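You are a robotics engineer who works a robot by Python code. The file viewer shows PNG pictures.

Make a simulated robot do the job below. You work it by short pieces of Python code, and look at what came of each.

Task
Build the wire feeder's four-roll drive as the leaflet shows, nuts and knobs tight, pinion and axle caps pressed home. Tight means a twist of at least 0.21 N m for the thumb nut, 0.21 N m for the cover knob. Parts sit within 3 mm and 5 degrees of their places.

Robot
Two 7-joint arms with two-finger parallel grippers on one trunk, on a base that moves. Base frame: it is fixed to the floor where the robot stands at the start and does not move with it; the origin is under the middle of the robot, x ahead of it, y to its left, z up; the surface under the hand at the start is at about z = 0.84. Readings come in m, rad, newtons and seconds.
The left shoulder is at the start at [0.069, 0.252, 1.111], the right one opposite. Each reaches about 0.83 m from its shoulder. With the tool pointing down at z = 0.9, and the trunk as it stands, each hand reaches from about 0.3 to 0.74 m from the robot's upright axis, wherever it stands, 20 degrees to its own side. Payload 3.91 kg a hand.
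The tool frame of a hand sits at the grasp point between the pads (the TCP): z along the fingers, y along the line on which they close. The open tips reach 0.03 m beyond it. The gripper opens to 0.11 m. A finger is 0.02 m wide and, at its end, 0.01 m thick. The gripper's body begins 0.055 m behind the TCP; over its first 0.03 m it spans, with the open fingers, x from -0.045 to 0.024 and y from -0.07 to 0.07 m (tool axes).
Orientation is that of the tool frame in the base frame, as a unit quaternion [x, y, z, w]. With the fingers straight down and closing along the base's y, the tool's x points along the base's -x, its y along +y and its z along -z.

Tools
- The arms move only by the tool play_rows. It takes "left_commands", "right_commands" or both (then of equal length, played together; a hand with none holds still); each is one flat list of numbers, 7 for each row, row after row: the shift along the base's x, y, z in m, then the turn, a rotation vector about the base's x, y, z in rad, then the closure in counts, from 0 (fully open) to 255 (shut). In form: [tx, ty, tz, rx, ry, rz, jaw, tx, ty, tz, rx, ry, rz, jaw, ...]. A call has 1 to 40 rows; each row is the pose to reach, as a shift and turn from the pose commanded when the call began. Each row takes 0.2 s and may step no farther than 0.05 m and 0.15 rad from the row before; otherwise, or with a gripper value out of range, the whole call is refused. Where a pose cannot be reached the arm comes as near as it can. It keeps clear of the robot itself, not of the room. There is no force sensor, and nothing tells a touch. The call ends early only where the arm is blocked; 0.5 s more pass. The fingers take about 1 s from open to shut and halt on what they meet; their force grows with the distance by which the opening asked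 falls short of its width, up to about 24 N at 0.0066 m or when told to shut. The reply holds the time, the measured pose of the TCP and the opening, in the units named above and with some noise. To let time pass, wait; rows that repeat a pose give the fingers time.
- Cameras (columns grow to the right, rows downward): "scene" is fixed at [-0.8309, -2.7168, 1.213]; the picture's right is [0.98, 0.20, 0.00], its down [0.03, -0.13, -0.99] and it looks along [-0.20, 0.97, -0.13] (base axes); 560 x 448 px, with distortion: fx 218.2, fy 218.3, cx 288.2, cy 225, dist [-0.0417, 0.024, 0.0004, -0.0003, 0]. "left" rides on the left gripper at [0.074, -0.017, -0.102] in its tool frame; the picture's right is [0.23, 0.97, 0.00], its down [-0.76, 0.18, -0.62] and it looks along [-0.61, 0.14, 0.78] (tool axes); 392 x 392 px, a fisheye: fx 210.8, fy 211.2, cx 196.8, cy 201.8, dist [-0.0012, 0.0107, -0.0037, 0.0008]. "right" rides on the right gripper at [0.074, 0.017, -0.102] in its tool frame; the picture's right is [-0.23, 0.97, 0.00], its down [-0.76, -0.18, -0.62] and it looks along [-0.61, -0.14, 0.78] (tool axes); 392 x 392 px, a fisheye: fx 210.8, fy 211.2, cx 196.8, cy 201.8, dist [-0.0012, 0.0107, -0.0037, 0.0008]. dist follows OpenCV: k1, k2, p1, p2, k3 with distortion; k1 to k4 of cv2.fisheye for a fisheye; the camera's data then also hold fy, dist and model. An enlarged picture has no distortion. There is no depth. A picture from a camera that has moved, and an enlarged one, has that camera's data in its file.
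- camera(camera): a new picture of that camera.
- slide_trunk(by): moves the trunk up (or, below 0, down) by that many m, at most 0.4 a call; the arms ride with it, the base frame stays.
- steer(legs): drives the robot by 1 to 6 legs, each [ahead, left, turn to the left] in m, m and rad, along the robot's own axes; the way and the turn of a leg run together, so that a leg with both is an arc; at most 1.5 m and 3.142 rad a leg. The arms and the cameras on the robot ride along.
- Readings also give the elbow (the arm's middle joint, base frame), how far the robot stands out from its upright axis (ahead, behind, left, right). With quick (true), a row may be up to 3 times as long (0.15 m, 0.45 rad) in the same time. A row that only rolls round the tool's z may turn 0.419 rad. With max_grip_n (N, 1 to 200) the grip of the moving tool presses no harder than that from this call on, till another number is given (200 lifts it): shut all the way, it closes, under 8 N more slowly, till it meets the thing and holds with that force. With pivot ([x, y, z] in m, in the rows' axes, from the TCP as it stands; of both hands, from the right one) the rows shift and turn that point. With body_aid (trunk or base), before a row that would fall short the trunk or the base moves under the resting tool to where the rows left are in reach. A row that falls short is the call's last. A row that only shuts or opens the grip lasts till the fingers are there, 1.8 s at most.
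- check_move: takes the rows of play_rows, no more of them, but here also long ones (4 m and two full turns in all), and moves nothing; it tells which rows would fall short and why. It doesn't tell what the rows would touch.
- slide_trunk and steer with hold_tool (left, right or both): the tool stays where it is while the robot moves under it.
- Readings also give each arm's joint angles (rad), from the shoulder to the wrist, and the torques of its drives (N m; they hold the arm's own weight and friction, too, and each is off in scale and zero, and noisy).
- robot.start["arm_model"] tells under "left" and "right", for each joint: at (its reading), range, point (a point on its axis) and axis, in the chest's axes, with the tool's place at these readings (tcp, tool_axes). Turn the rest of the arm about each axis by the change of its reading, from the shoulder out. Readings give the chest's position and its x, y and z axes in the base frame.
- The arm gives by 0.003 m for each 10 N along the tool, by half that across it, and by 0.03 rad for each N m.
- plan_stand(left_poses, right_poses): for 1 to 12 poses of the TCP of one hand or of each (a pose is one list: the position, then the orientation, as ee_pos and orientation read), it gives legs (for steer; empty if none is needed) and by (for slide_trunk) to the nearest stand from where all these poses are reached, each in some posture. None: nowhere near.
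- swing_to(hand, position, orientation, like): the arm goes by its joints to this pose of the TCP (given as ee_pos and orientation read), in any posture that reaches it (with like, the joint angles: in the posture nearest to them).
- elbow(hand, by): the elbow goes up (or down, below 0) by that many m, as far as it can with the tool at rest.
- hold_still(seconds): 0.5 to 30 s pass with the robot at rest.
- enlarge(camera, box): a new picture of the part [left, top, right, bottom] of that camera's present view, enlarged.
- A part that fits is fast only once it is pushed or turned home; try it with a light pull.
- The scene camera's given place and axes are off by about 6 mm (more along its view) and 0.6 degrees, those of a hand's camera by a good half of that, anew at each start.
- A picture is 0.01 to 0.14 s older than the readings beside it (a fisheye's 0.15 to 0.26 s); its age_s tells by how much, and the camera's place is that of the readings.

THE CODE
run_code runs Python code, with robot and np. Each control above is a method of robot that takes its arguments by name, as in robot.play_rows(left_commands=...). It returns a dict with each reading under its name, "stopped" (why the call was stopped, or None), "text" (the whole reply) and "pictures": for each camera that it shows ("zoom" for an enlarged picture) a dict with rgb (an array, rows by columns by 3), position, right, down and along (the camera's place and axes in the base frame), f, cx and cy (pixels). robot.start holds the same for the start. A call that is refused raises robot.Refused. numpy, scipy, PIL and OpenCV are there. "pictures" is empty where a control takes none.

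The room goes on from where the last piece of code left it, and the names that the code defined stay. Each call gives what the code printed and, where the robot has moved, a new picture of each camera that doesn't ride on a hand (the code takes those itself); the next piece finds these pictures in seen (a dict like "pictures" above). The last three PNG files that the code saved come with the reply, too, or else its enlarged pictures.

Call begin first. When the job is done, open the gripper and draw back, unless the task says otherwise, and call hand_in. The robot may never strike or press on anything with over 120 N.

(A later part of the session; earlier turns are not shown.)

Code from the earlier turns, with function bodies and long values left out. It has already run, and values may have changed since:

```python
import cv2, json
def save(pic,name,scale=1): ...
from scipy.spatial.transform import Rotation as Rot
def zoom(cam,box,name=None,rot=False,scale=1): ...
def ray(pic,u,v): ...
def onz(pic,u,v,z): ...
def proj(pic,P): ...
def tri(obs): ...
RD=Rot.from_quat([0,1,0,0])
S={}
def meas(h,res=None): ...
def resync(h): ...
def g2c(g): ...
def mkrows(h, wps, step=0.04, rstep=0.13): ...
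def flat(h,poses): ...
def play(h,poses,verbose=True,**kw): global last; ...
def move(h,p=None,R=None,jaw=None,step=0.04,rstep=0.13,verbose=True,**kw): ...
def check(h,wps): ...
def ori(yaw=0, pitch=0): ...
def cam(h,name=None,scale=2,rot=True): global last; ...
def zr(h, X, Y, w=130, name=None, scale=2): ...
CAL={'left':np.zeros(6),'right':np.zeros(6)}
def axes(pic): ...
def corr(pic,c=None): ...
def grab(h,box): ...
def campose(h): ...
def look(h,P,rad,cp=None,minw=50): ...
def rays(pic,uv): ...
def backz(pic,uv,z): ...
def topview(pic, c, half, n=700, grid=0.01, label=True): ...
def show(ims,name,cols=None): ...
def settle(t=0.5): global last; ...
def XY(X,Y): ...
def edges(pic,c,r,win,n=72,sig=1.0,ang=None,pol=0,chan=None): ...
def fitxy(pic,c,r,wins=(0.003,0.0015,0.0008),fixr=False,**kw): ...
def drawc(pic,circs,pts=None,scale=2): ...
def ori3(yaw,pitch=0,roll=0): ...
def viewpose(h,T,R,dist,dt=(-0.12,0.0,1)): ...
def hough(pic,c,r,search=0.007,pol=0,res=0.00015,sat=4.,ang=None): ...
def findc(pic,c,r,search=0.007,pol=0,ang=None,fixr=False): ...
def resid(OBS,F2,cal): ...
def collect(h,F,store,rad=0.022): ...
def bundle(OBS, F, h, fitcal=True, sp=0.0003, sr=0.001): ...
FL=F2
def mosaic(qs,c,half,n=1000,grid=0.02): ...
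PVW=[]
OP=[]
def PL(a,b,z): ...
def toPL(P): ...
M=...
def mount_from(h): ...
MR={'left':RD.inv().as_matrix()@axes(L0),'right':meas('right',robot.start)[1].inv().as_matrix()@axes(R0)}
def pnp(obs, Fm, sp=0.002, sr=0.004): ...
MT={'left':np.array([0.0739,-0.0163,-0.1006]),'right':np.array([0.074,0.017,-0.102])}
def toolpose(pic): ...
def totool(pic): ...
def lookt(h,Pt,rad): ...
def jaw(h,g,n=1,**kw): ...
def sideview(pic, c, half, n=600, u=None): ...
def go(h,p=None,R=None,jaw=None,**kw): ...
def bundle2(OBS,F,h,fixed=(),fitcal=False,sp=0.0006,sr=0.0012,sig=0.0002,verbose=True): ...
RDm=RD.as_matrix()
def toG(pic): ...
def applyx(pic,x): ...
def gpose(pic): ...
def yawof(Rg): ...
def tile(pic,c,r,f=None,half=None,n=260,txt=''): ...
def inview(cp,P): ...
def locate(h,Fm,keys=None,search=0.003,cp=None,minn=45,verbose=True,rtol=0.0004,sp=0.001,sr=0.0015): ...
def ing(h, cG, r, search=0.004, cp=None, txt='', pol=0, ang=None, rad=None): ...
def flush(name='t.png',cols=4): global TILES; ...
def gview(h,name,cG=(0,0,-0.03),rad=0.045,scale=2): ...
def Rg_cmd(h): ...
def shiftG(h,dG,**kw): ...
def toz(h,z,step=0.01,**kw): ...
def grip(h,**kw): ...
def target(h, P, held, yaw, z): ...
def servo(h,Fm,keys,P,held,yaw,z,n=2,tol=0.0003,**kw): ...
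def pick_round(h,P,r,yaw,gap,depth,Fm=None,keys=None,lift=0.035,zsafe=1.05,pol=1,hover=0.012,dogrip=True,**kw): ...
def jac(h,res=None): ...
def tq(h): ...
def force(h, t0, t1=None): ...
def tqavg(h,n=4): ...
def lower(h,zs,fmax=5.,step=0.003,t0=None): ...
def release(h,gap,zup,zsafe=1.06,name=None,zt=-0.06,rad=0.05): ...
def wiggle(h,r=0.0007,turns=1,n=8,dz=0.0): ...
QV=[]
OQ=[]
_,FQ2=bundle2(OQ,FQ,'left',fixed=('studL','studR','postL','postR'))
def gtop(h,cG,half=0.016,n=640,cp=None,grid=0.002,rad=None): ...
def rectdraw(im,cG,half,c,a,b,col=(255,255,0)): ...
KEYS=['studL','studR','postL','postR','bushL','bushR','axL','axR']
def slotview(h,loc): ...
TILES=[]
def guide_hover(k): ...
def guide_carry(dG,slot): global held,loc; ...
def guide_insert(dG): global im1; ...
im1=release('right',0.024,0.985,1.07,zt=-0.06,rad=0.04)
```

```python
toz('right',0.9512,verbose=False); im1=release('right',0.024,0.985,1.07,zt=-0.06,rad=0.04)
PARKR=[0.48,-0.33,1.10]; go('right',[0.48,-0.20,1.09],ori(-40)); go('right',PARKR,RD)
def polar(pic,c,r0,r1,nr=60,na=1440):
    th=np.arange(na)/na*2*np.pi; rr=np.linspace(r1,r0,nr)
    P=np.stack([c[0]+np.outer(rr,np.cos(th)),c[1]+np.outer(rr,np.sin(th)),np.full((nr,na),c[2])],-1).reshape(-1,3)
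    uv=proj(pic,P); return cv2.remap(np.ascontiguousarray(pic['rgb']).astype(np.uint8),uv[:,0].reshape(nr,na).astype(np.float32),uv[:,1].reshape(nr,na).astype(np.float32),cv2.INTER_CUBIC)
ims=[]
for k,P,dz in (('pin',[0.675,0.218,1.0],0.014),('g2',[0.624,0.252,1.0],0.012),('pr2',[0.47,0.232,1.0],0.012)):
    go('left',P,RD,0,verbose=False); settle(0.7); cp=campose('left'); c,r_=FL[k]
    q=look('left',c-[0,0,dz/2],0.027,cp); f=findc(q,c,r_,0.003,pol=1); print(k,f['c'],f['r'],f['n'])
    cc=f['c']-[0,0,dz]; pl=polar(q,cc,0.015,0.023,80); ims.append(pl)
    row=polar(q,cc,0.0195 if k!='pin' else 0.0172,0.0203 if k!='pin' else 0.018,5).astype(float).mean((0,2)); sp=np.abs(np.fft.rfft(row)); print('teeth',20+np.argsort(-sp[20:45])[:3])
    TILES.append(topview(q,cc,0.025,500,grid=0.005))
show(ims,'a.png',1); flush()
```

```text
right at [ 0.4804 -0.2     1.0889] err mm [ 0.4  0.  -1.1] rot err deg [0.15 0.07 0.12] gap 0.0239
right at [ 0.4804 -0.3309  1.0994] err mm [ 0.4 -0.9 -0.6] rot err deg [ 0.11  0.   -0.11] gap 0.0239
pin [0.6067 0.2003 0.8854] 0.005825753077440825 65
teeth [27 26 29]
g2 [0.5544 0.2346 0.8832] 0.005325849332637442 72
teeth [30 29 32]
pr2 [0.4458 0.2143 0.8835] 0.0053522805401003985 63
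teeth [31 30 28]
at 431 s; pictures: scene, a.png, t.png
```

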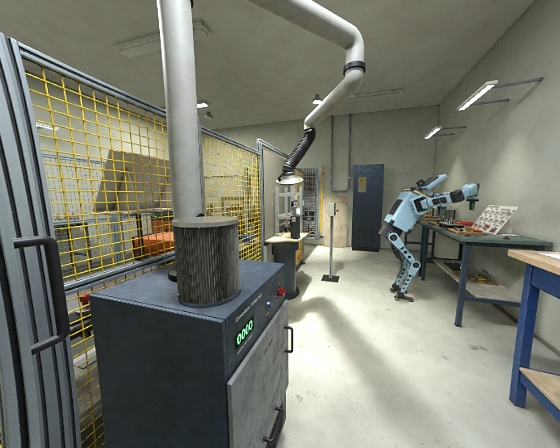

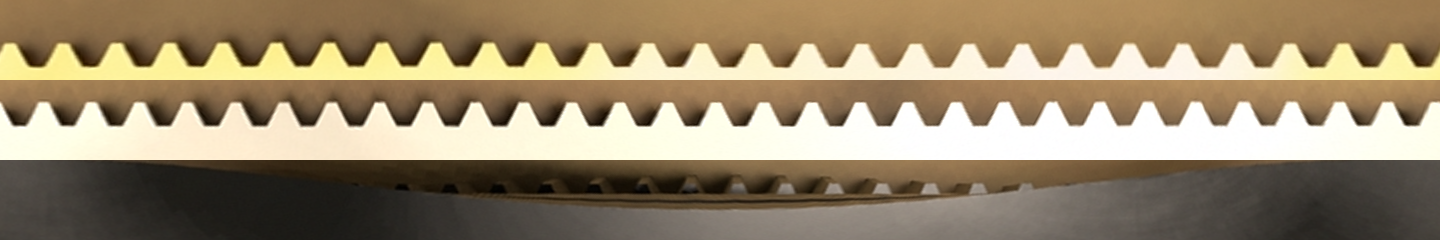

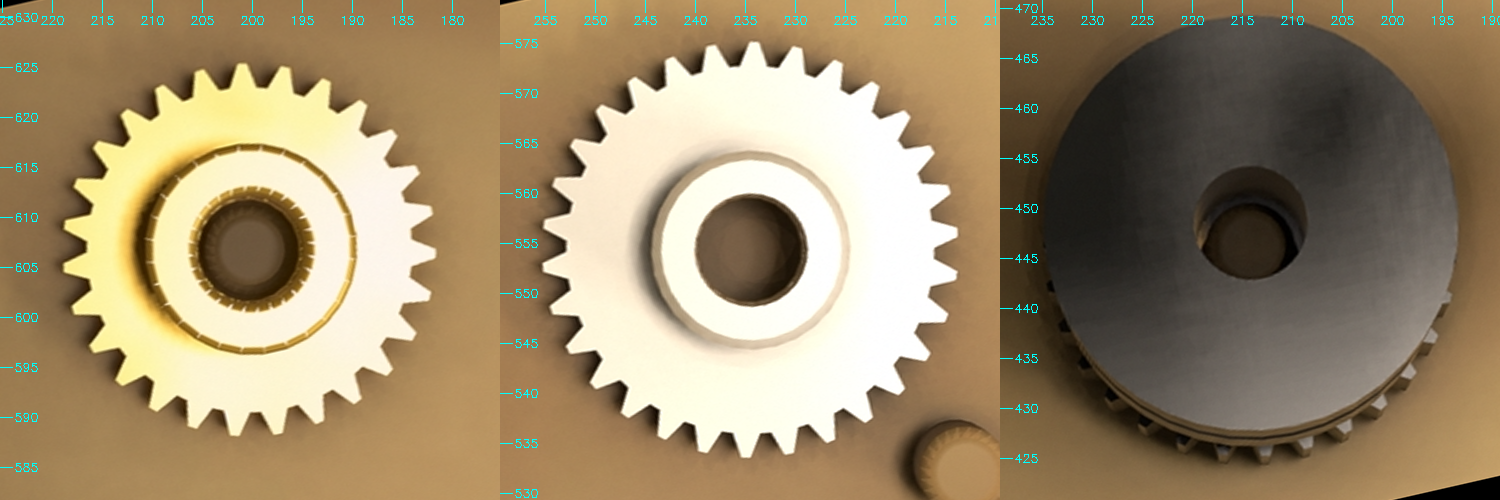

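```python
def pick2(h,P,r,yaw,gap,depth,Fm=None,keys=None,lift=0.035,zsafe=1.05,pol=1,hover=0.012,rtol=0.0007,**kw):
    P=np.array(P,float)
    go(h,[P[0],P[1],max(zsafe,P[2]+0.03+hover)],ori(yaw),g2c(gap),verbose=False); toz(h,P[2]+0.03+hover,0.03,verbose=False); settle(0.7)
    cp=campose(h); loc=locate(h,Fm,keys,cp=cp) if Fm else None
    ztrue=loc['p'][2] if loc else S[h]['p'][2]-0.0002
    f=ing(h,[0,0,P[2]-ztrue],r,0.005,cp=cp,txt='hover',pol=pol)
    if not(f and f['n']>45 and abs(f['r']-r)<rtol and f['score']>0.35): flush(); gview(h,'g.png',(0,0,-0.04),0.06); raise RuntimeError('part not found')
    dz=S[h]['p'][2]-ztrue
    shiftG(h,[f['c'][0],f['c'][1],0],verbose=False); toz(h,P[2]-depth+0.03+dz,0.008,verbose=False)
    zt=-0.03+depth; settle(0.5)
    f=ing(h,[0,0,zt],r,0.003,txt='down',pol=pol)
    if not(f and f['n']>40 and abs(f['r']-r)<rtol): flush(); gview(h,'g.png',(0,0,-0.04),0.06); raise RuntimeError('part not found (down)')
    if np.hypot(f['c'][0],f['c'][1]-0.0003)>0.0007: shiftG(h,[f['c'][0],f['c'][1]-0.0003,0],verbose=False)
    grip(h,**kw); toz(h,S[h]['p'][2]+lift,0.008,verbose=False); settle(0.5)
    return ing(h,[0,0,zt],r,0.003,txt='held',pol=pol)
f=pick2('left',[0.6060,0.2010,0.8854],0.0053,-3,0.034,0.012,FL,['g2','g1'],pol=0)
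im,q=gtop('left',[0,0,-0.018],0.013,600,rad=0.024); im2=topview(q,np.array([0,0,-0.032]),0.022,600,grid=0.004)
flush(); show([im,im2],'a.png')
```

```text
locate  g2(0.7,-0.8 r5.34 n72) g1(0.6,-0.8 r5.33 n72) 
   corr [-0.7  0.8 -0.   0.2  0.2 -0.4] true TCP [604.9 202.6 927.8] yaw -2.84 tilt [-0.53 -0.06] true-cmd [-1.1  1.6  0.4]
  inG hover [  0.67  -0.96 -42.38] r 5.25 n 71 rms 0.03 sc 0.73
  inG down [ -0.24   0.32 -18.  ] r 5.26 n 72 rms 0.05 sc 0.70
gripped, gap 0.0192
  inG held [ -0.36   0.34 -18.  ] r 5.26 n 70 rms 0.03 sc 0.63
at 439 s; pictures: scene, t.png, a.png
```

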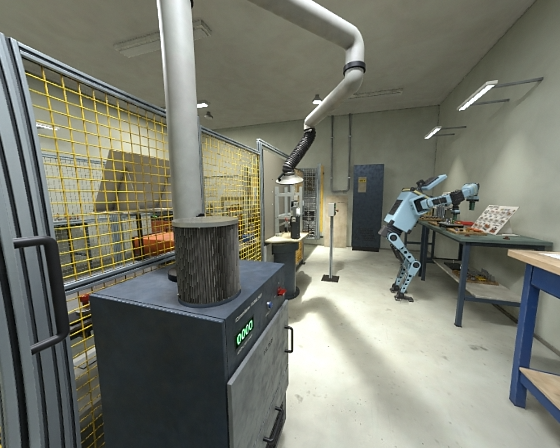

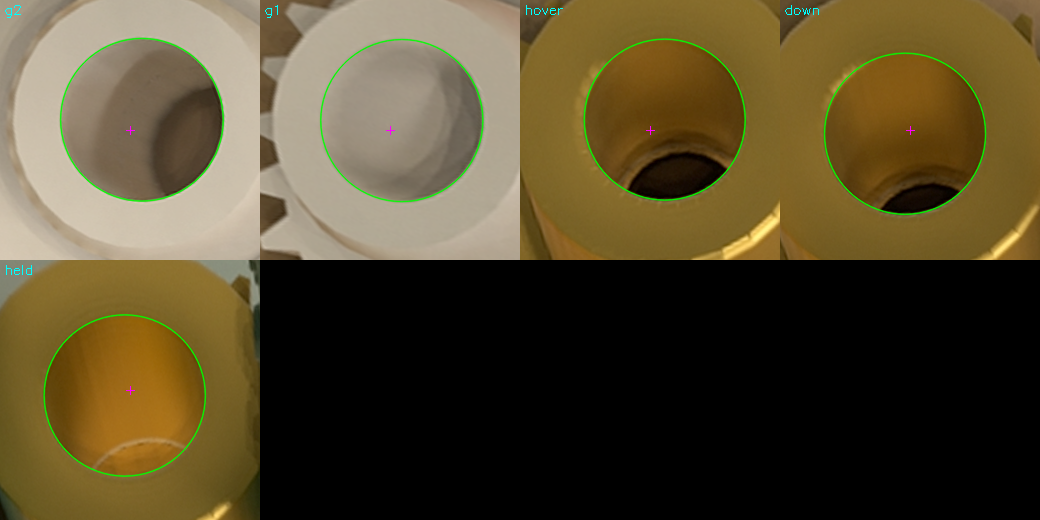

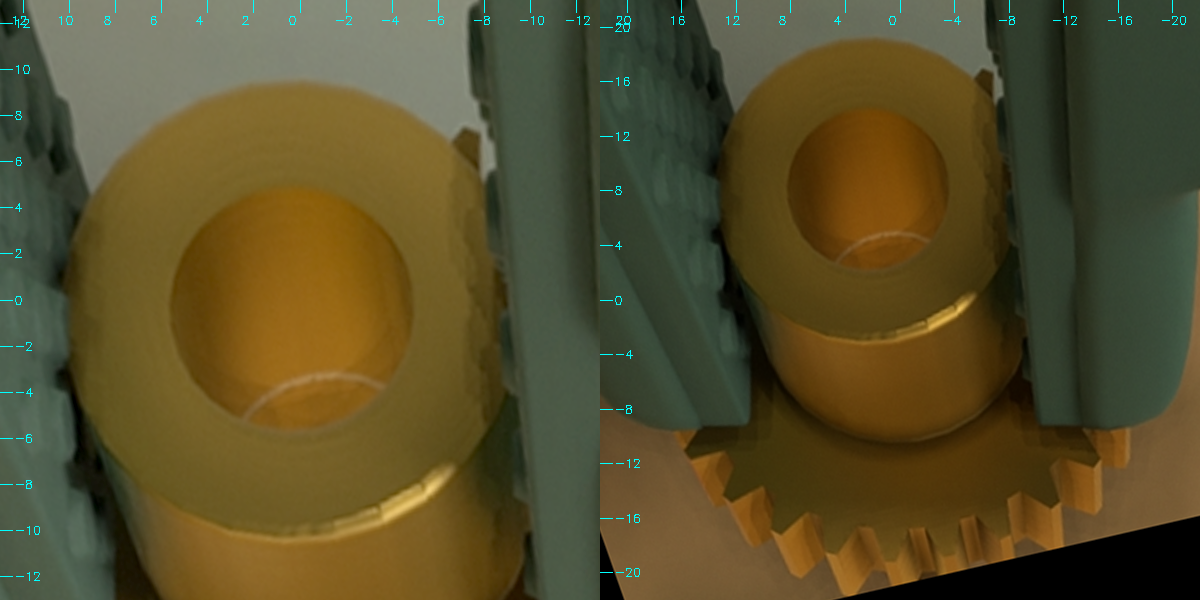

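```python
held=np.array([-0.00005,0.00035]); yw=-3.27
toz('left',1.06,0.04,verbose=False)
go('left',target('left',M['shaft'][0],held,yw,1.06),ori(yw)); toz('left',0.985,0.02); settle(0.7)
loc=servo('left',M,KEYS+['shaft'],M['shaft'][0],held,yw,0.985,n=1,rtol=0.00015)
toz('left',0.970+S['left']['p'][2]-0.985,0.01)
loc=servo('left',M,KEYS,M['shaft'][0],held,yw,0.970,n=1,rtol=0.00015)
flush(cols=8); gview('left','g.png',(0,0,-0.045),0.05);
```

```text
left at [0.4312 0.0156 1.0593] err mm [ 0.   1.1 -0.7] rot err deg [-0.01 -0.23 -0.05] gap 0.0192
left at [0.4307 0.0155 0.9835] err mm [-0.5  1.  -1.5] rot err deg [-0.   -0.11 -0.05] gap 0.0192
locate  studR(-1.1,1.3 r2.95 n65) postL(-1.3,-0.0 r1.97 n51) postR(-1.2,2.0 r1.96 n68) bushR(-1.8,1.7 r13.86 n72) 
   corr [ 0.2 -0.9  1.  -1.  -1.6 -0.3] true TCP [431.2  15.  984.9] yaw -3.35 tilt [-0.33 -0.09] true-cmd [ 0.   0.5 -0.1]
   need mm [-0.02 -0.46  0.08] yaw 0.08
locate  studR(-1.1,1.3 r2.96 n66) postL(-1.3,-0.1 r1.97 n52) postR(-1.3,2.0 r1.95 n67) bushR(-1.8,1.8 r13.86 n72) 
   corr [ 0.2 -0.9  1.1 -0.9 -1.7 -0.3] true TCP [431.2  15.  984.9] yaw -3.35 tilt [-0.32 -0.09] true-cmd [ 0.   0.9 -0.2]
   need mm [-0.02 -0.46  0.1 ] yaw 0.08
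left at [0.4294 0.0158 0.9694] err mm [-1.7  1.7 -0.7] rot err deg [ 0.11 -0.23 -0.25] gap 0.0192
locate  studR(-0.5,-0.5 r2.99 n64) postR(-0.5,-0.7 r2.00 n65) bushR(-0.7,-0.6 r14.00 n46) 
   corr [ 0.4  0.5 -0.3  0.  -1.7  0.7] true TCP [430.3  14.7 970.2] yaw -3.35 tilt [-0.34 -0.06] true-cmd [-0.8  0.6  0.1]
   need mm [ 0.82 -0.19 -0.23] yaw 0.08
locate  studR(1.1,-0.7 r2.97 n63) postL(1.1,-1.1 r1.99 n61) postR(0.9,-0.6 r1.98 n67) bushR(0.8,-0.8 r13.97 n48) 
   corr [-1.2  0.6  0.2  0.2  0.   1.5] true TCP [431.6  14.  970. ] yaw -3.38 tilt [-0.34 -0.08] true-cmd [-0.3  0.1  0.1]
   need mm [-0.45  0.57  0.02] yaw 0.11
at 448 s; pictures: scene, g.png
```

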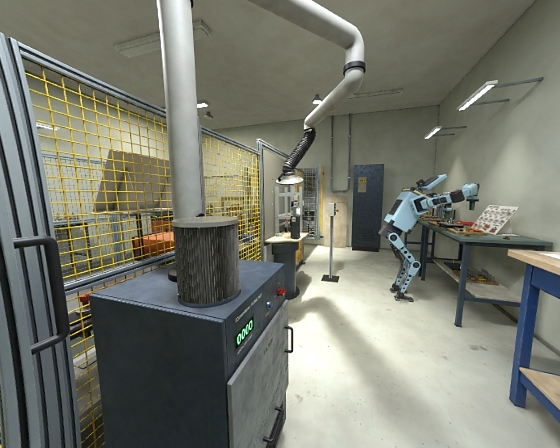

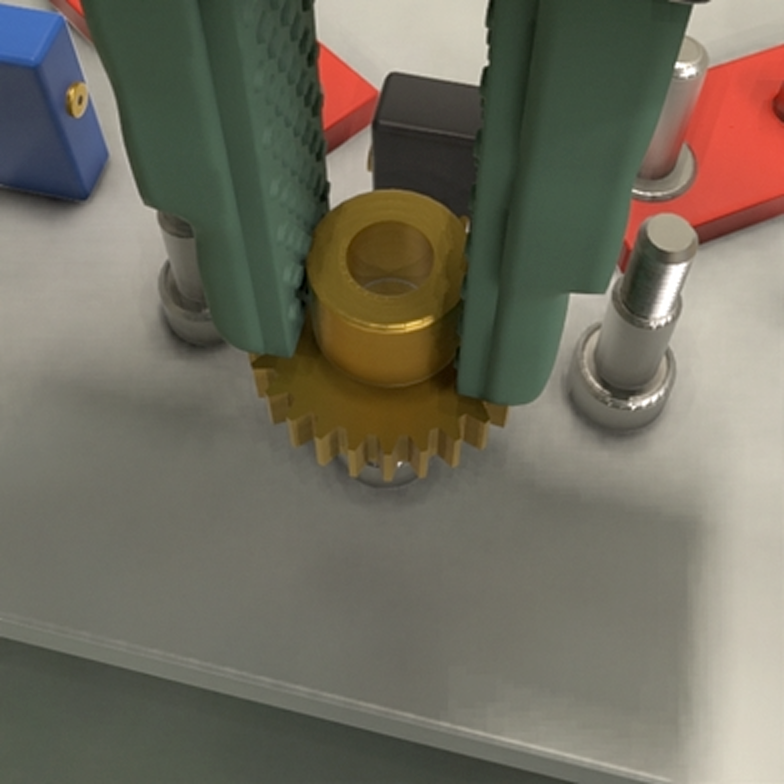

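```python
go('left',S['left']['p']+[-0.0001,0.0002,-0.002],verbose=False); t0=tqavg('left')
ok=lower('left',[0.965,0.963,0.961,0.959,0.957,0.955,0.953,0.951,0.949,0.947,0.945],t0=t0,fmax=12)
loc=locate('left',M,KEYS,rtol=0.00015); TILES.clear(); ing('left',[0,0,-0.018],0.00526,0.003,txt='held'); flush(); gview('left','g.png',(0,0,-0.03),0.04);
```

```text
z 965.0  err [0.3 0.8 0.8] F [0.6 0.9 0. ] gap 0.0192
  z 963.0  err [-0.8  0.2 -0.3] F [ 0.6 -0.7 -0.8] gap 0.0192
  z 961.0  err [-0.6  0.8  0.4] F [0.7 0.1 0.2] gap 0.0192
  z 959.0  err [0.2 0.1 0.8] F [0.7 0.9 0.2] gap 0.0192
  z 957.0  err [-0.6  0.5  0.1] F [1.  0.5 0.1] gap 0.0192
  z 955.0  err [-0.6  2.1  0.7] F [-0.2  0.6  0.4] gap 0.0192
  z 953.0  err [-0.7  1.4  0.6] F [1.  0.3 0. ] gap 0.0192
  z 951.0  err [0.5 0.7 0.5] F [0.5 0.4 0.1] gap 0.0192
  z 949.0  err [-1.   1.3  0.5] F [1.4 0.7 0.4] gap 0.0192
  z 947.0  err [ 0.4 -0.2  1.6] F [0.1 0.2 2.8] gap 0.019
  z 945.0  err [ 0.4 -0.2  3.6] F [0.3 1.1 8. ] gap 0.019
locate  studR(0.2,0.2 r2.97 n64) postR(-0.0,0.6 r1.97 n62) 
   corr [-0.4 -0.1  0.3 -0.7  0.5  0.5] true TCP [431.4  14.5 948.4] yaw -3.32 tilt [-0.41  0.03] true-cmd [-0.5  0.4  3.4]
  inG held [ -0.37   0.35 -18.  ] r 5.27 n 72 rms 0.03 sc 0.79
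at 462 s; pictures: scene, t.png, g.png
```

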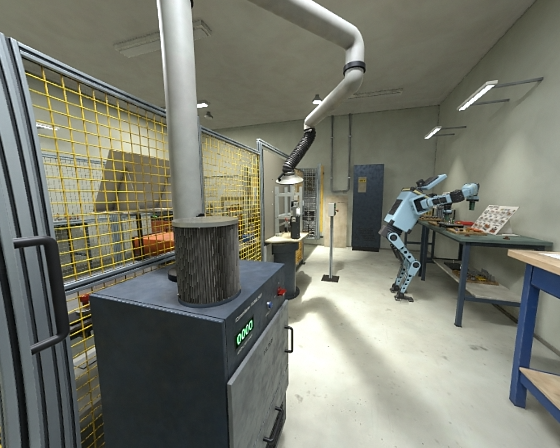

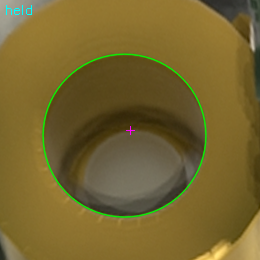

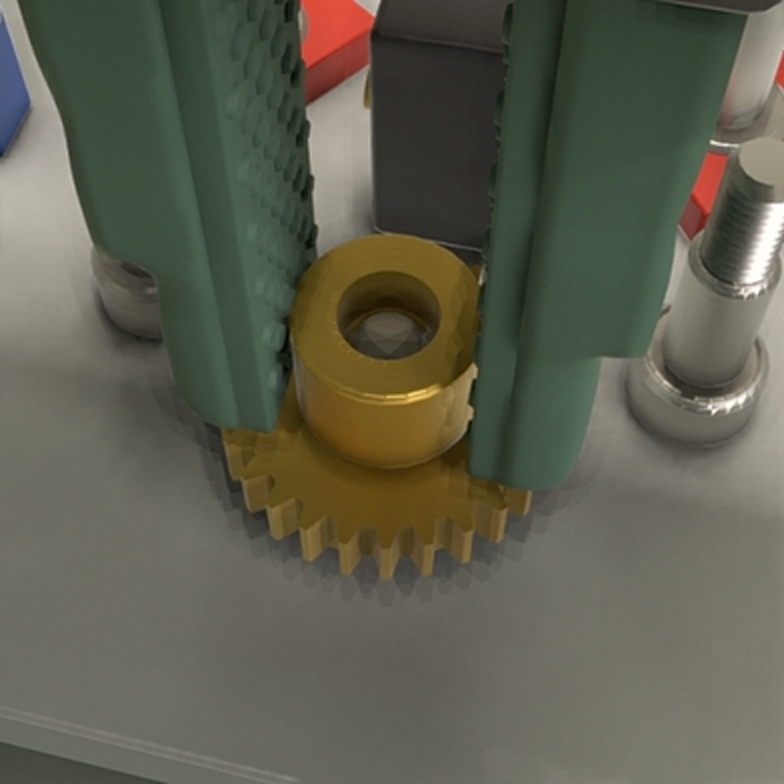

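```python
ims=[]
for k,c0 in (('shaft',M['shaft'][0]),('studR',M['studR'][0]),('axR',M['axR'][0])):
    for i in (0,5):
        ob=[(kk,q,e) for j,kk,q,e in OQ if j==i]; x=pnp(ob,FQ2); q=applyx(QV[i][k],x)
        ims.append(topview(q,np.array([c0[0],c0[1],0.9076]),0.011,440,grid=0))
        cv2.circle(ims[-1],(220,220),160,(0,255,0),1); cv2.drawMarker(ims[-1],(220,220),(255,0,255))
        d=(c0-q['position']); print(k,i,'shift per mm of height (x,y)',np.round(d[:2]/(q['position'][2]-0.9076),2))
d=PVW[4]; ob=[(kk,q,e) for j,kk,q,e in OP if j==4 and kk in M]; x=pnp(ob,M)
for k in ('shaft','studR'):
    ims.append(sideview(applyx(d[k],x),[M[k][0][0],M[k][0][1],0.91],0.02,440))
show(ims,'a.png',4)
```

```text
shaft 0 shift per mm of height (x,y) [-0.18  0.29]
shaft 5 shift per mm of height (x,y) [ 0.01 -0.  ]
studR 0 shift per mm of height (x,y) [-0.12  0.15]
studR 5 shift per mm of height (x,y) [ 0.07 -0.15]
axR 0 shift per mm of height (x,y) [0.05 0.14]
axR 5 shift per mm of height (x,y) [ 0.24 -0.16]
at 462 s; pictures: a.png
```

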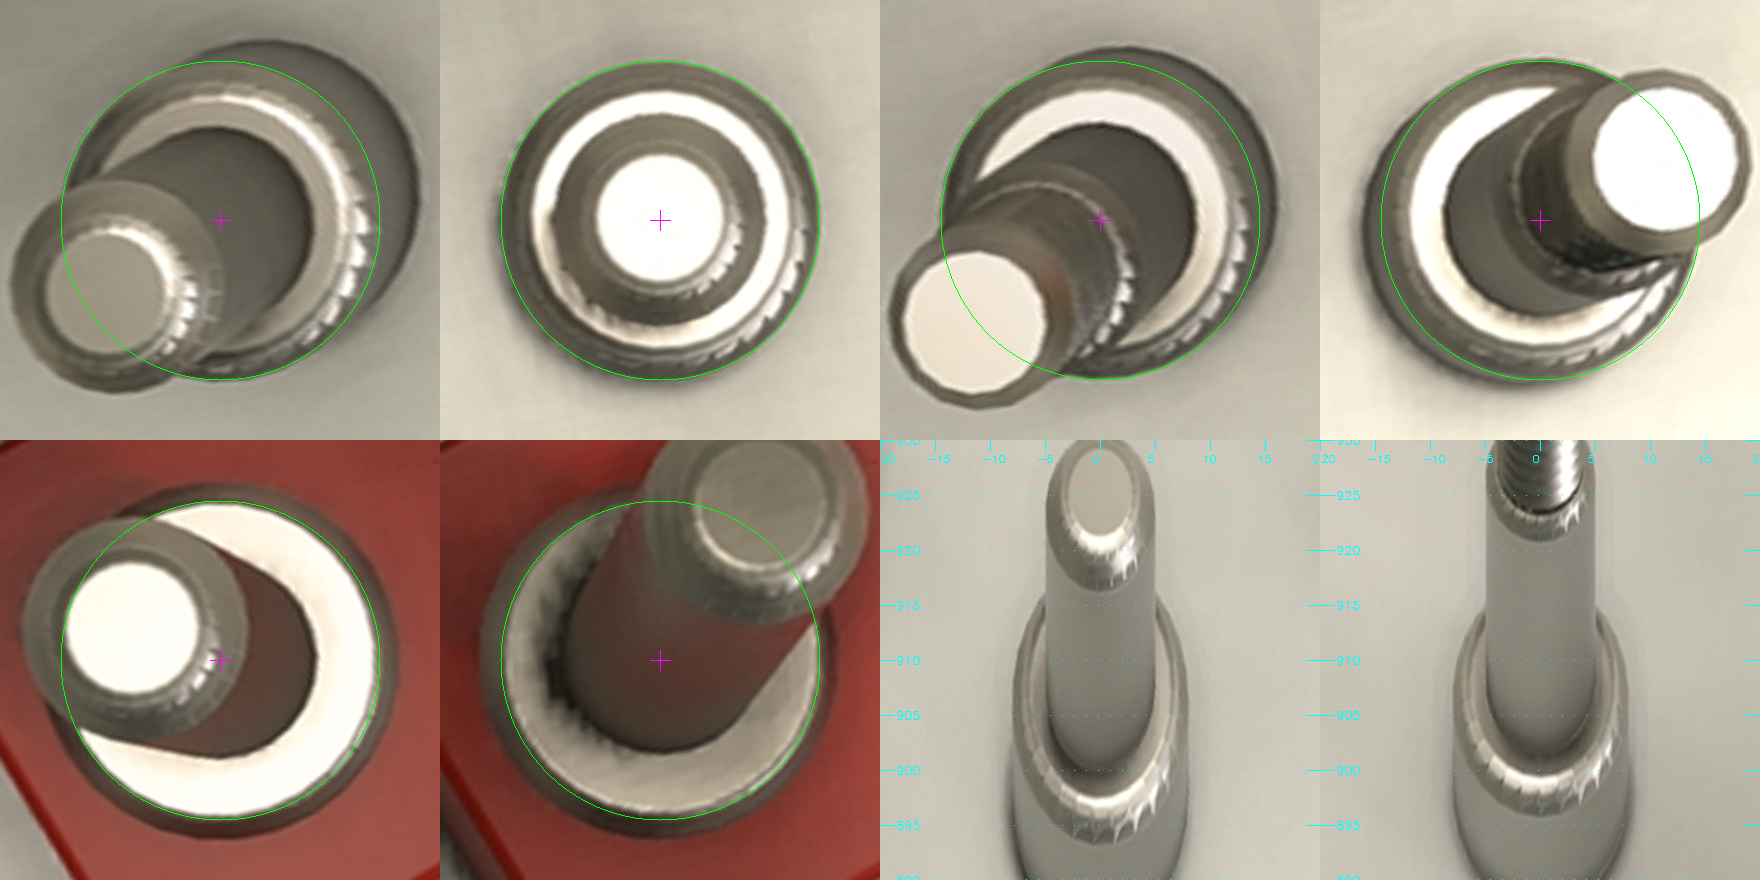

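```python
for z_ in (0.943,0.941,0.939,0.937,0.935):
    ok=lower('left',[z_],t0=t0,fmax=35)
    loc=locate('left',M,['studR','postR','postL'],rtol=0.00015,verbose=False); f=ing('left',[0,0,-0.018],0.00526,0.003,txt='held'); print('   true TCP',np.round(loc['p']*1000,2)); TILES.clear()
    if not ok: break
gview('left','g.png',(0,0,-0.03),0.04);
```

```text
z 943.0  err [ 0.3 -0.2  5.6] F [-0.1  1.6 12.1] gap 0.019
  inG held [ -0.36   0.36 -18.  ] r 5.27 n 72 rms 0.02 sc 0.78
   true TCP [431.34  14.51 948.38]
  z 941.0  err [ 0.3 -0.2  7.5] F [ 0.2  2.  16.6] gap 0.0193
  inG held [ -0.26   0.38 -18.  ] r 5.28 n 72 rms 0.03 sc 0.78
   true TCP [431.24  14.53 948.32]
  z 939.0  err [-0.5  0.7  8.6] F [-0.1  2.7 18.6] gap 0.0191
  inG held [  0.13   0.47 -18.  ] r 5.31 n 72 rms 0.02 sc 0.78
   true TCP [431.29  14.51 947.6 ]
  z 937.0  err [-0.6  0.7 10.6] F [-0.2  3.6 22.2] gap 0.0191
  inG held [  0.13   0.48 -18.  ] r 5.31 n 72 rms 0.02 sc 0.77
   true TCP [431.27  14.49 947.57]
  z 935.0  err [-0.6  0.7 12.6] F [-0.5  4.1 27.2] gap 0.0191
  inG held [  0.14   0.49 -18.  ] r 5.31 n 72 rms 0.02 sc 0.78
   true TCP [431.25  14.49 947.58]
at 467 s; pictures: scene, g.png
```

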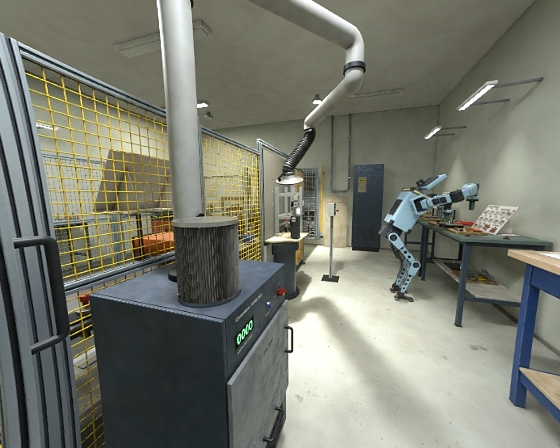

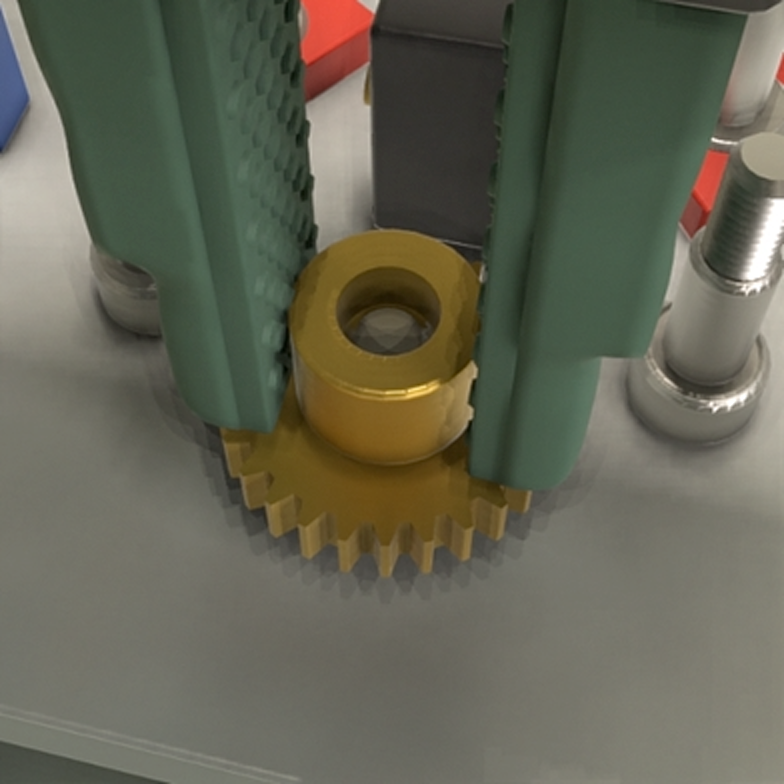

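```python
for z_ in (0.941,0.9475,0.949,0.9505):
    lower('left',[z_],t0=t0,fmax=50)
    loc=locate('left',M,['studR','postR','postL'],rtol=0.00015,verbose=False); f=ing('left',[0,0,-0.018],0.00526,0.003,txt='held'); print('   true TCP',np.round(loc['p']*1000,2)); TILES.clear()
```

```text
z 941.0  err [-0.5  0.7  6.6] F [ 0.7  1.2 12.1] gap 0.0194
  inG held [  0.14   0.48 -18.  ] r 5.31 n 72 rms 0.02 sc 0.78
   true TCP [431.27  14.5  947.59]
  z 947.5  err [-0.5  0.7  0.1] F [ 0.7 -0.3 -0.2] gap 0.0194
  inG held [  0.13   0.47 -18.  ] r 5.31 n 72 rms 0.02 sc 0.78
   true TCP [431.3   14.5  947.61]
  z 949.0  err [-0.5  0.7 -1.4] F [ 0.8 -0.4 -6.5] gap 0.0194
  inG held [  0.13   0.47 -18.  ] r 5.31 n 72 rms 0.02 sc 0.77
   true TCP [431.32  14.5  947.61]
  z 950.5  err [-0.5  0.7 -2.9] F [  0.7  -0.7 -10.1] gap 0.0194
  inG held [  0.13   0.47 -18.  ] r 5.31 n 72 rms 0.02 sc 0.78
   true TCP [431.36  14.49 947.59]
at 471 s; pictures: scene, 1829_zoom.png, 1830_zoom.png, 1831_zoom.png
```

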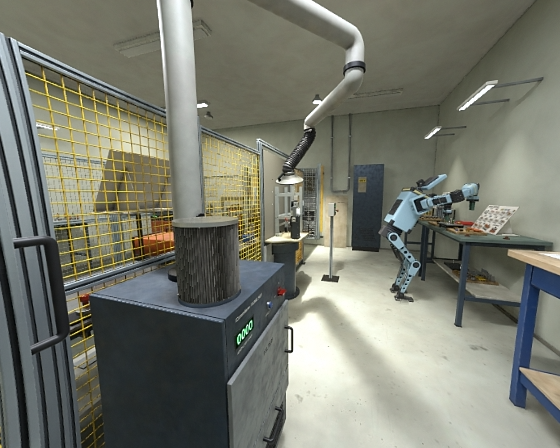

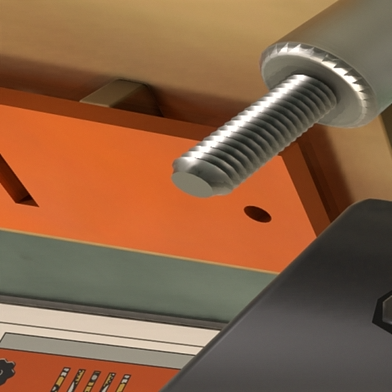

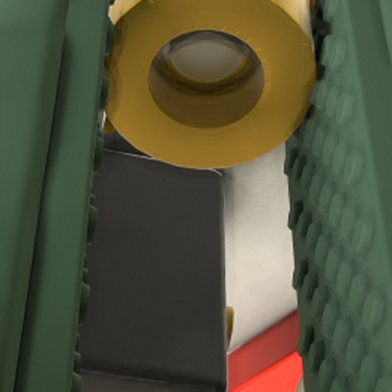

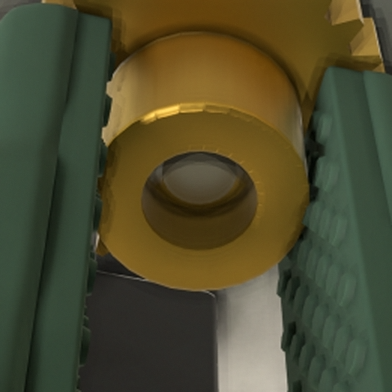

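```python
toz('left',0.948,verbose=False); im1=release('left',0.030,0.99,1.04,zt=-0.065,rad=0.05)
def phase(pic,c,N,r0,r1,ang=None,chan=(1,1,1),sign=1):
    pl=polar(pic,c,r0,r1,6).astype(float)@np.array(chan,float); row=pl.mean(0); th=np.arange(len(row))/len(row)*360
    k=int(round(len(row)/N)); hp=row-np.convolve(np.r_[row[-k:],row,row[:k]],np.ones(k)/k,'same')[k:-k]
    w=np.ones_like(th)
    if ang is not None:
        w=0*th
        for a0,a1 in ang:
            u=((th-a0)%360)/((a1-a0)); w+=np.where(u<1,np.sin(np.pi*np.clip(u,0,1))**2,0)
    zc=(sign*hp*w*np.exp(1j*np.radians(th)*N)).sum()/w.sum()
    return (np.degrees(np.angle(zc))/N)%(360/N),abs(zc)
def above(h,P,z,yaw=0,dx=0,dy=0):
    # camera straight over P (plus an offset)
    Rz=Rot.from_euler('z',yaw,degrees=True).as_matrix(); cg=RDm@(MT[h]+MR[h]@CAL[h][:3]); p=np.array([P[0]+dx,P[1]+dy,0])-Rz@cg; p[2]=z; return p
go('left',above('left',M['shaft'][0],1.03),RD,0); settle(0.7); cp=campose('left')
loc=locate('left',M,KEYS,cp=cp,rtol=0.00015); TILES.clear()
c=np.array([*M['shaft'][0][:2],0.9166]); q=applyx(look('left',c,0.024,cp),loc['x'])
f=findc(q,np.array([c[0],c[1],0.9304]),0.0058,0.002); print(f['c'],f['r'])
cc=np.array([*f['c'][:2],0.9166]); print([phase(q,cc,27,0.017,0.018,a) for a in (None,[(0,120)],[(120,240)],[(240,360)])])
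show([polar(q,cc,0.015,0.021,80)],'b.png'); show([topview(q,cc,0.024,600,grid=0.005),im1],'a.png')
```

```text
left at [0.5011 0.0308 1.0292] err mm [ 0.3  0.1 -0.8] rot err deg [-0.11 -0.   -0.11] gap 0.1099
locate  studL(-0.8,0.0 r2.95 n66) studR(-0.8,0.4 r2.99 n72) postL(-0.8,-0.4 r1.96 n66) postR(-0.8,0.9 r1.96 n72) bushL(-1.1,-0.1 r13.91 n69) bushR(-1.3,0.7 r13.87 n71) axR(-1.1,0.3 r3.00 n49) 
   corr [ 0.7 -0.1  1.  -0.9 -0.3  0.8] true TCP [ 501.2   31.9 1030.8] yaw -0.04 tilt [-0.16  0.02] true-cmd [0.4 1.2 0.8]
[0.4311 0.0149 0.9304] 0.0058838191993792555
[(np.float64(2.1282842569432714), np.float64(73.98812703512574)), (np.float64(1.8187197734051663), np.float64(96.33254556278989)), (np.float64(2.555322658022908), np.float64(86.45823021290653)), (np.float64(2.2436486193866467), np.float64(53.733265284580845))]
at 476 s; pictures: scene, b.png, a.png
```

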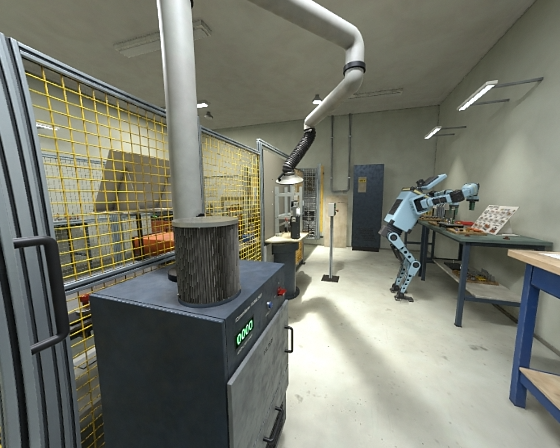

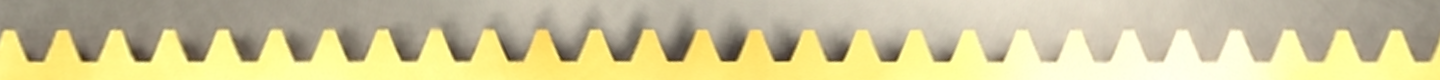

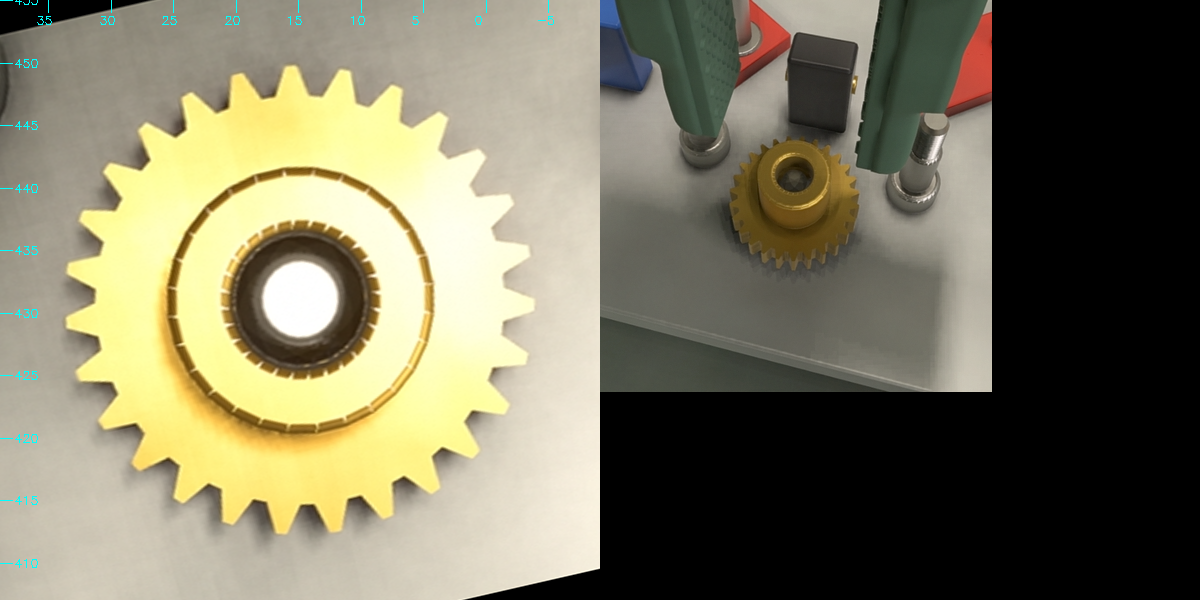

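```python
PHP=2.15; M['pinhub']=(np.array([0.4311,0.0149,0.9304]),0.00588); M.pop('shaft',None); SHAFT=np.array([0.4311,0.0149,0.9304])
def ang2(a,b): return np.degrees(np.arctan2(b[1]-a[1],b[0]-a[0]))
def meshphase(cA,phA,NA,cB,NB):
    al=ang2(cA,cB); return (al+180-(180-NA*(al-phA))/NB)%(360/NB)
PH={}
for s in 'LR':
    PH['w'+s]=meshphase(SHAFT,PHP,27,M['stud'+s][0],30); PH['a'+s]=meshphase(M['stud'+s][0],PH['w'+s],30,M['ax'+s][0],30)
print(PH)
def gphase(h,cG,ang=(150,236),r0=0.0198,r1=0.0206,name='b.png',cp=None,N=30,rad=0.027):
    cp=cp or campose(h); q=toG(look(h,cG,rad,toG(cp))); cG=np.array(cG,float)
    ph,a=phase(q,cG,N,r0,r1,[ang]); pl=polar(q,cG,0.015,0.027,160,2880)[:,int(ang[0]-12)*8:int(ang[1]+12)*8]
    pl=np.ascontiguousarray(np.clip(255*(pl/255.)**0.6,0,255).astype(np.uint8)); pl=cv2.resize(pl,None,fx=1.5,fy=1.5)
    for k in range(N):
        x=int((ph+k*360/N-int(ang[0]-12))*12); cv2.line(pl,(x,0),(x,40),(0,255,0),1); cv2.line(pl,(x,200),(x,240),(0,255,0),1)
    cv2.line(pl,(0,124),(20,124),(255,0,255),1)
    if name: show([pl],name)
    print('  G phase %.2f amp %.1f'%(ph,a)); return ph,pl
def hover(h,P,r,yaw,gap,Fm=None,keys=None,zsafe=1.05,pol=1,hov=0.012,rtol=0.0005):
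    P=np.array(P,float)
    go(h,[P[0],P[1],max(zsafe,P[2]+0.03+hov)],ori(yaw),g2c(gap),verbose=False); toz(h,P[2]+0.03+hov,0.03,verbose=False); settle(0.7)
    cp=campose(h); loc=locate(h,Fm,keys,cp=cp) if Fm else None
    ztrue=loc['p'][2] if loc else S[h]['p'][2]-0.0001
    f=ing(h,[0,0,P[2]-ztrue],r,0.005,cp=cp,txt='hover',pol=pol)
    if not(f and f['n']>45 and abs(f['r']-r)<rtol and f['score']>0.3): flush(); gview(h,'g.png',(0,0,-0.04),0.06); raise RuntimeError('part not found')
    return f,S[h]['p'][2]-ztrue
def descend_grip(h,P,f,dz,r,depth,dyaw=0,lift=0.035,pol=1,rtol=0.0005,ycen=0.0003,**kw):
    p=S[h]['p']+Rg_cmd(h)@np.array([f['c'][0],f['c'][1]-ycen,0]); go(h,p,Rot.from_euler('z',dyaw,degrees=True)*S[h]['R'],verbose=False)
    toz(h,P[2]-depth+0.03+dz,0.008,verbose=False); zt=-0.03+depth; settle(0.5)
    f=ing(h,[0,0,zt],r,0.003,txt='down',pol=pol)
    if not(f and f['n']>40 and abs(f['r']-r)<rtol): flush(); gview(h,'g.png',(0,0,-0.04),0.06); raise RuntimeError('part not found (down)')
    if np.hypot(f['c'][0],f['c'][1]-ycen)>0.0007: shiftG(h,[f['c'][0],f['c'][1]-ycen,0],verbose=False)
    grip(h,**kw); toz(h,S[h]['p'][2]+lift,0.008,verbose=False); settle(0.5)
    return ing(h,[0,0,zt],r,0.003,txt='held',pol=pol)
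go('left',[0.47,0.12,1.06],RD,verbose=False)
f,dz=hover('left',FL['pr2'][0],0.00535,0,0.054,FL,['ring1','ring2'])
ph,_=gphase('left',f['c']-[0,0,0.012]); flush()
```

```text
{'wL': np.float64(10.649154368851782), 'aL': np.float64(1.2357510998462544), 'wR': np.float64(9.070456736167088), 'aR': np.float64(2.43723497701194)}
locate  ring2(-0.0,-0.1 r9.89 n70) 
   corr [ 0.2  0.4 -0.2 -0.2  0.1 -0. ] true TCP [444.4 216.  926.3] yaw -0.10 tilt [-0.17 -0.05] true-cmd [-1.6  0.5  0.8]
  inG hover [  1.84  -0.69 -42.76] r 5.38 n 70 rms 0.04 sc 0.63
  G phase 10.19 amp 7.0
at 481 s; pictures: scene, b.png, t.png
```

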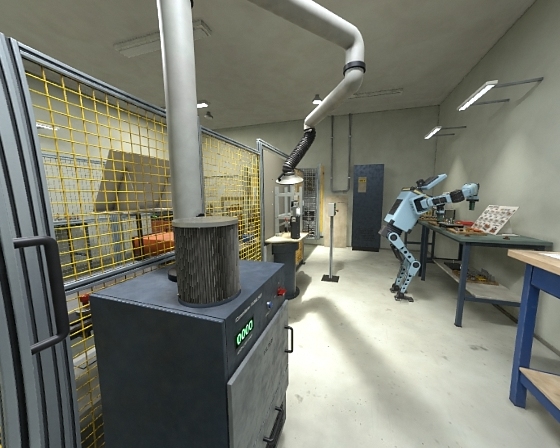

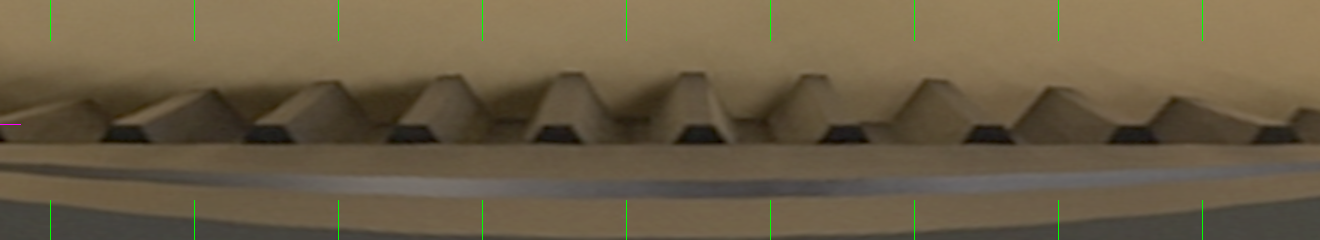

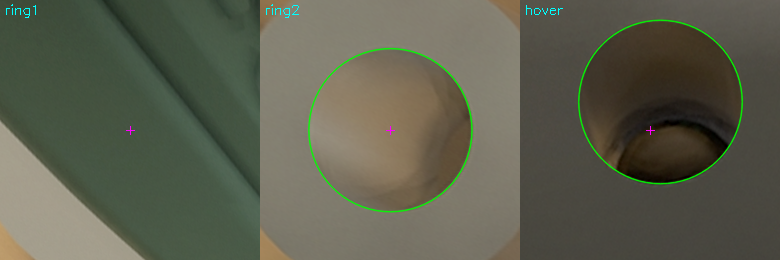

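```python
f=descend_grip('left',FL['pr2'][0],f,dz,0.00535,0.009)
ph,_=gphase('left',f['c']-[0,0,0.012]); phG=(ph+6)%12
held=f['c'][:2]; yw=(PH['aL']-phG+3.27+6)%12-6-3.27; print('yaw',yw); assert abs(yw+3.27)<2
toz('left',1.06,0.04,verbose=False)
go('left',target('left',M['axL'][0],held,yw,1.06),ori(yw)); toz('left',0.982,0.02)
KEYS=['studL','studR','postL','postR','bushL','bushR','axL','axR']
loc=servo('left',M,['studL','studR','postL','postR','axR'],M['axL'][0],held,yw,0.982,n=2,rtol=0.00015,tol=0.0005)
flush(cols=8); gview('left','g.png',(0,0,-0.045),0.055);
```

```text
inG down [ -0.37   0.72 -21.  ] r 5.39 n 70 rms 0.03 sc 0.65
gripped, gap 0.0384
  inG held [ -0.31   0.37 -21.  ] r 5.40 n 59 rms 0.03 sc 0.45
  G phase 10.22 amp 21.3
yaw -2.9861172918645846
left at [0.49   0.0466 1.0596] err mm [-0.3  1.2 -0.4] rot err deg [-0.12 -0.11 -0.22] gap 0.0384
left at [0.49   0.0457 0.9815] err mm [-0.3  0.3 -0.5] rot err deg [-0.   -0.11 -0.22] gap 0.0384
locate  studR(-0.5,0.8 r2.94 n72) postL(-0.4,-0.8 r1.94 n69) 
   corr [ 0.1 -0.2  1.4 -0.2 -0.3  0.9] true TCP [490.2  46.1 982.5] yaw -3.22 tilt [-0.14 -0.13] true-cmd [-0.1  0.6  0.5]
   need mm [ 0.1  -0.63 -0.47] yaw 0.23
locate  studR(-0.9,0.3 r2.97 n72) postL(-0.9,0.5 r1.96 n70) 
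   corr [ 0.9 -0.4 -0.2 -0.1 -0.1 -0.2] true TCP [489.9  46.1 981.2] yaw -2.74 tilt [-0.15  0.05] true-cmd [-0.6  1.3 -0.3]
   need mm [ 0.47 -0.67  0.76] yaw -0.25
locate  studR(0.7,-0.6 r2.97 n72) postL(0.4,-0.3 r1.97 n71) 
   corr [-0.4  0.5 -0.2  0.4  0.4 -1.5] true TCP [490.1  45.  982.8] yaw -3.21 tilt [-0.15 -0.07] true-cmd [-0.8  0.9  0.5]
   need mm [ 0.22  0.41 -0.77] yaw 0.23
at 493 s; pictures: scene, b.png, g.png
```

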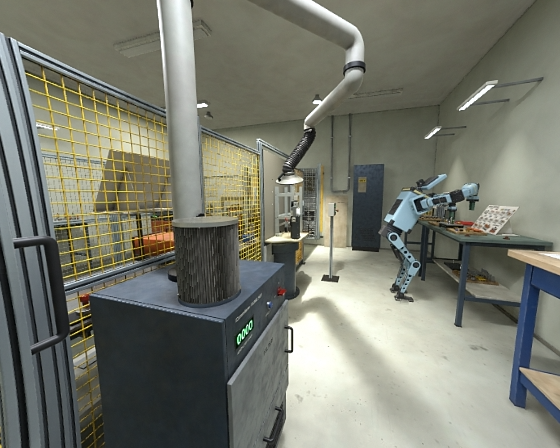

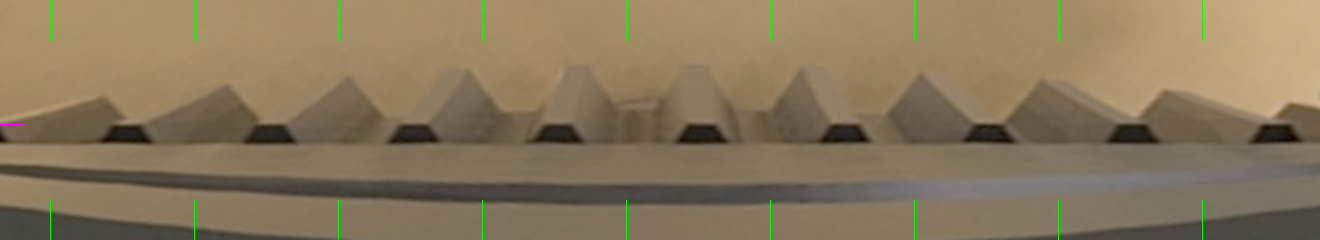

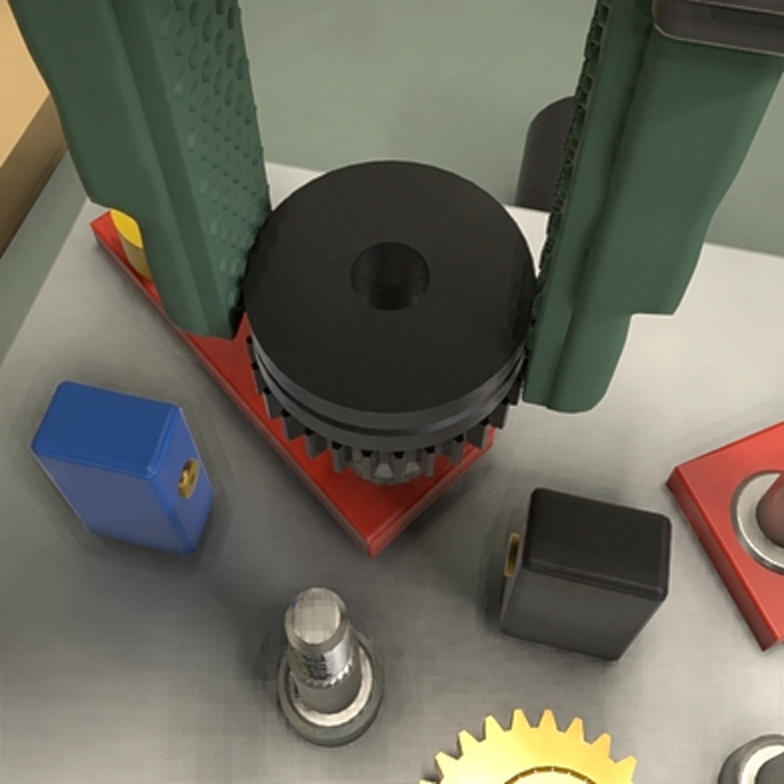

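```python
toz('left',0.980,verbose=False); t0=tqavg('left')
ok=lower('left',[0.976,0.973,0.968,0.962,0.956,0.952,0.950,0.949,0.948,0.947],t0=t0,fmax=4.5)
loc=locate('left',M,['studL','studR','postL','postR'],rtol=0.00015); TILES.clear(); f2=ing('left',[0,0,-0.021],0.0054,0.003,txt='held'); flush(); gview('left','g.png',(0,0,-0.03),0.05);
```

```text
z 976.0  err [-1.   1.  -0.1] F [-0.6  0.7 -0.8] gap 0.0384
  z 973.0  err [0.7 1.6 0.3] F [ 1.2 -0.3  0.8] gap 0.0384
  z 968.0  err [2.  0.3 0.5] F [-0.8  0.3  0.8] gap 0.0384
  z 962.0  err [-1.6  1.  -0.5] F [-0.2  0.4 -0.3] gap 0.0384
  z 956.0  err [-0.8  2.1 -0.1] F [ 0.8 -0.4  0.2] gap 0.0384
  z 952.0  err [-1.4  1.9 -0.1] F [ 0.6 -0.4  0.2] gap 0.0384
  z 950.0  err [-0.2  2.1 -0.2] F [0.7 0.4 1. ] gap 0.0384
  z 949.0  err [-0.3  1.4  0.2] F [0.1 0.3 0.5] gap 0.0384
  z 948.0  err [-0.3  1.4  1.2] F [0.5 0.5 2.3] gap 0.0384
  z 947.0  err [-0.3  1.4  2.2] F [-0.4  1.   4.5] gap 0.0384
  contact
locate  studL(-0.6,-0.1 r2.96 n69) studR(-0.6,0.1 r2.94 n71) postL(-0.7,-0.3 r1.98 n69) 
   corr [ 0.6  0.   0.2  0.1  0.4 -0.9] true TCP [490.7  45.3 949.3] yaw -3.19 tilt [-0.26 -0.12] true-cmd [-0.2  1.2  2.3]
  inG held [  3.53   0.95 -21.  ] r 5.30 n 72 rms 0.02 sc 0.61
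at 507 s; pictures: scene, t.png, g.png
```

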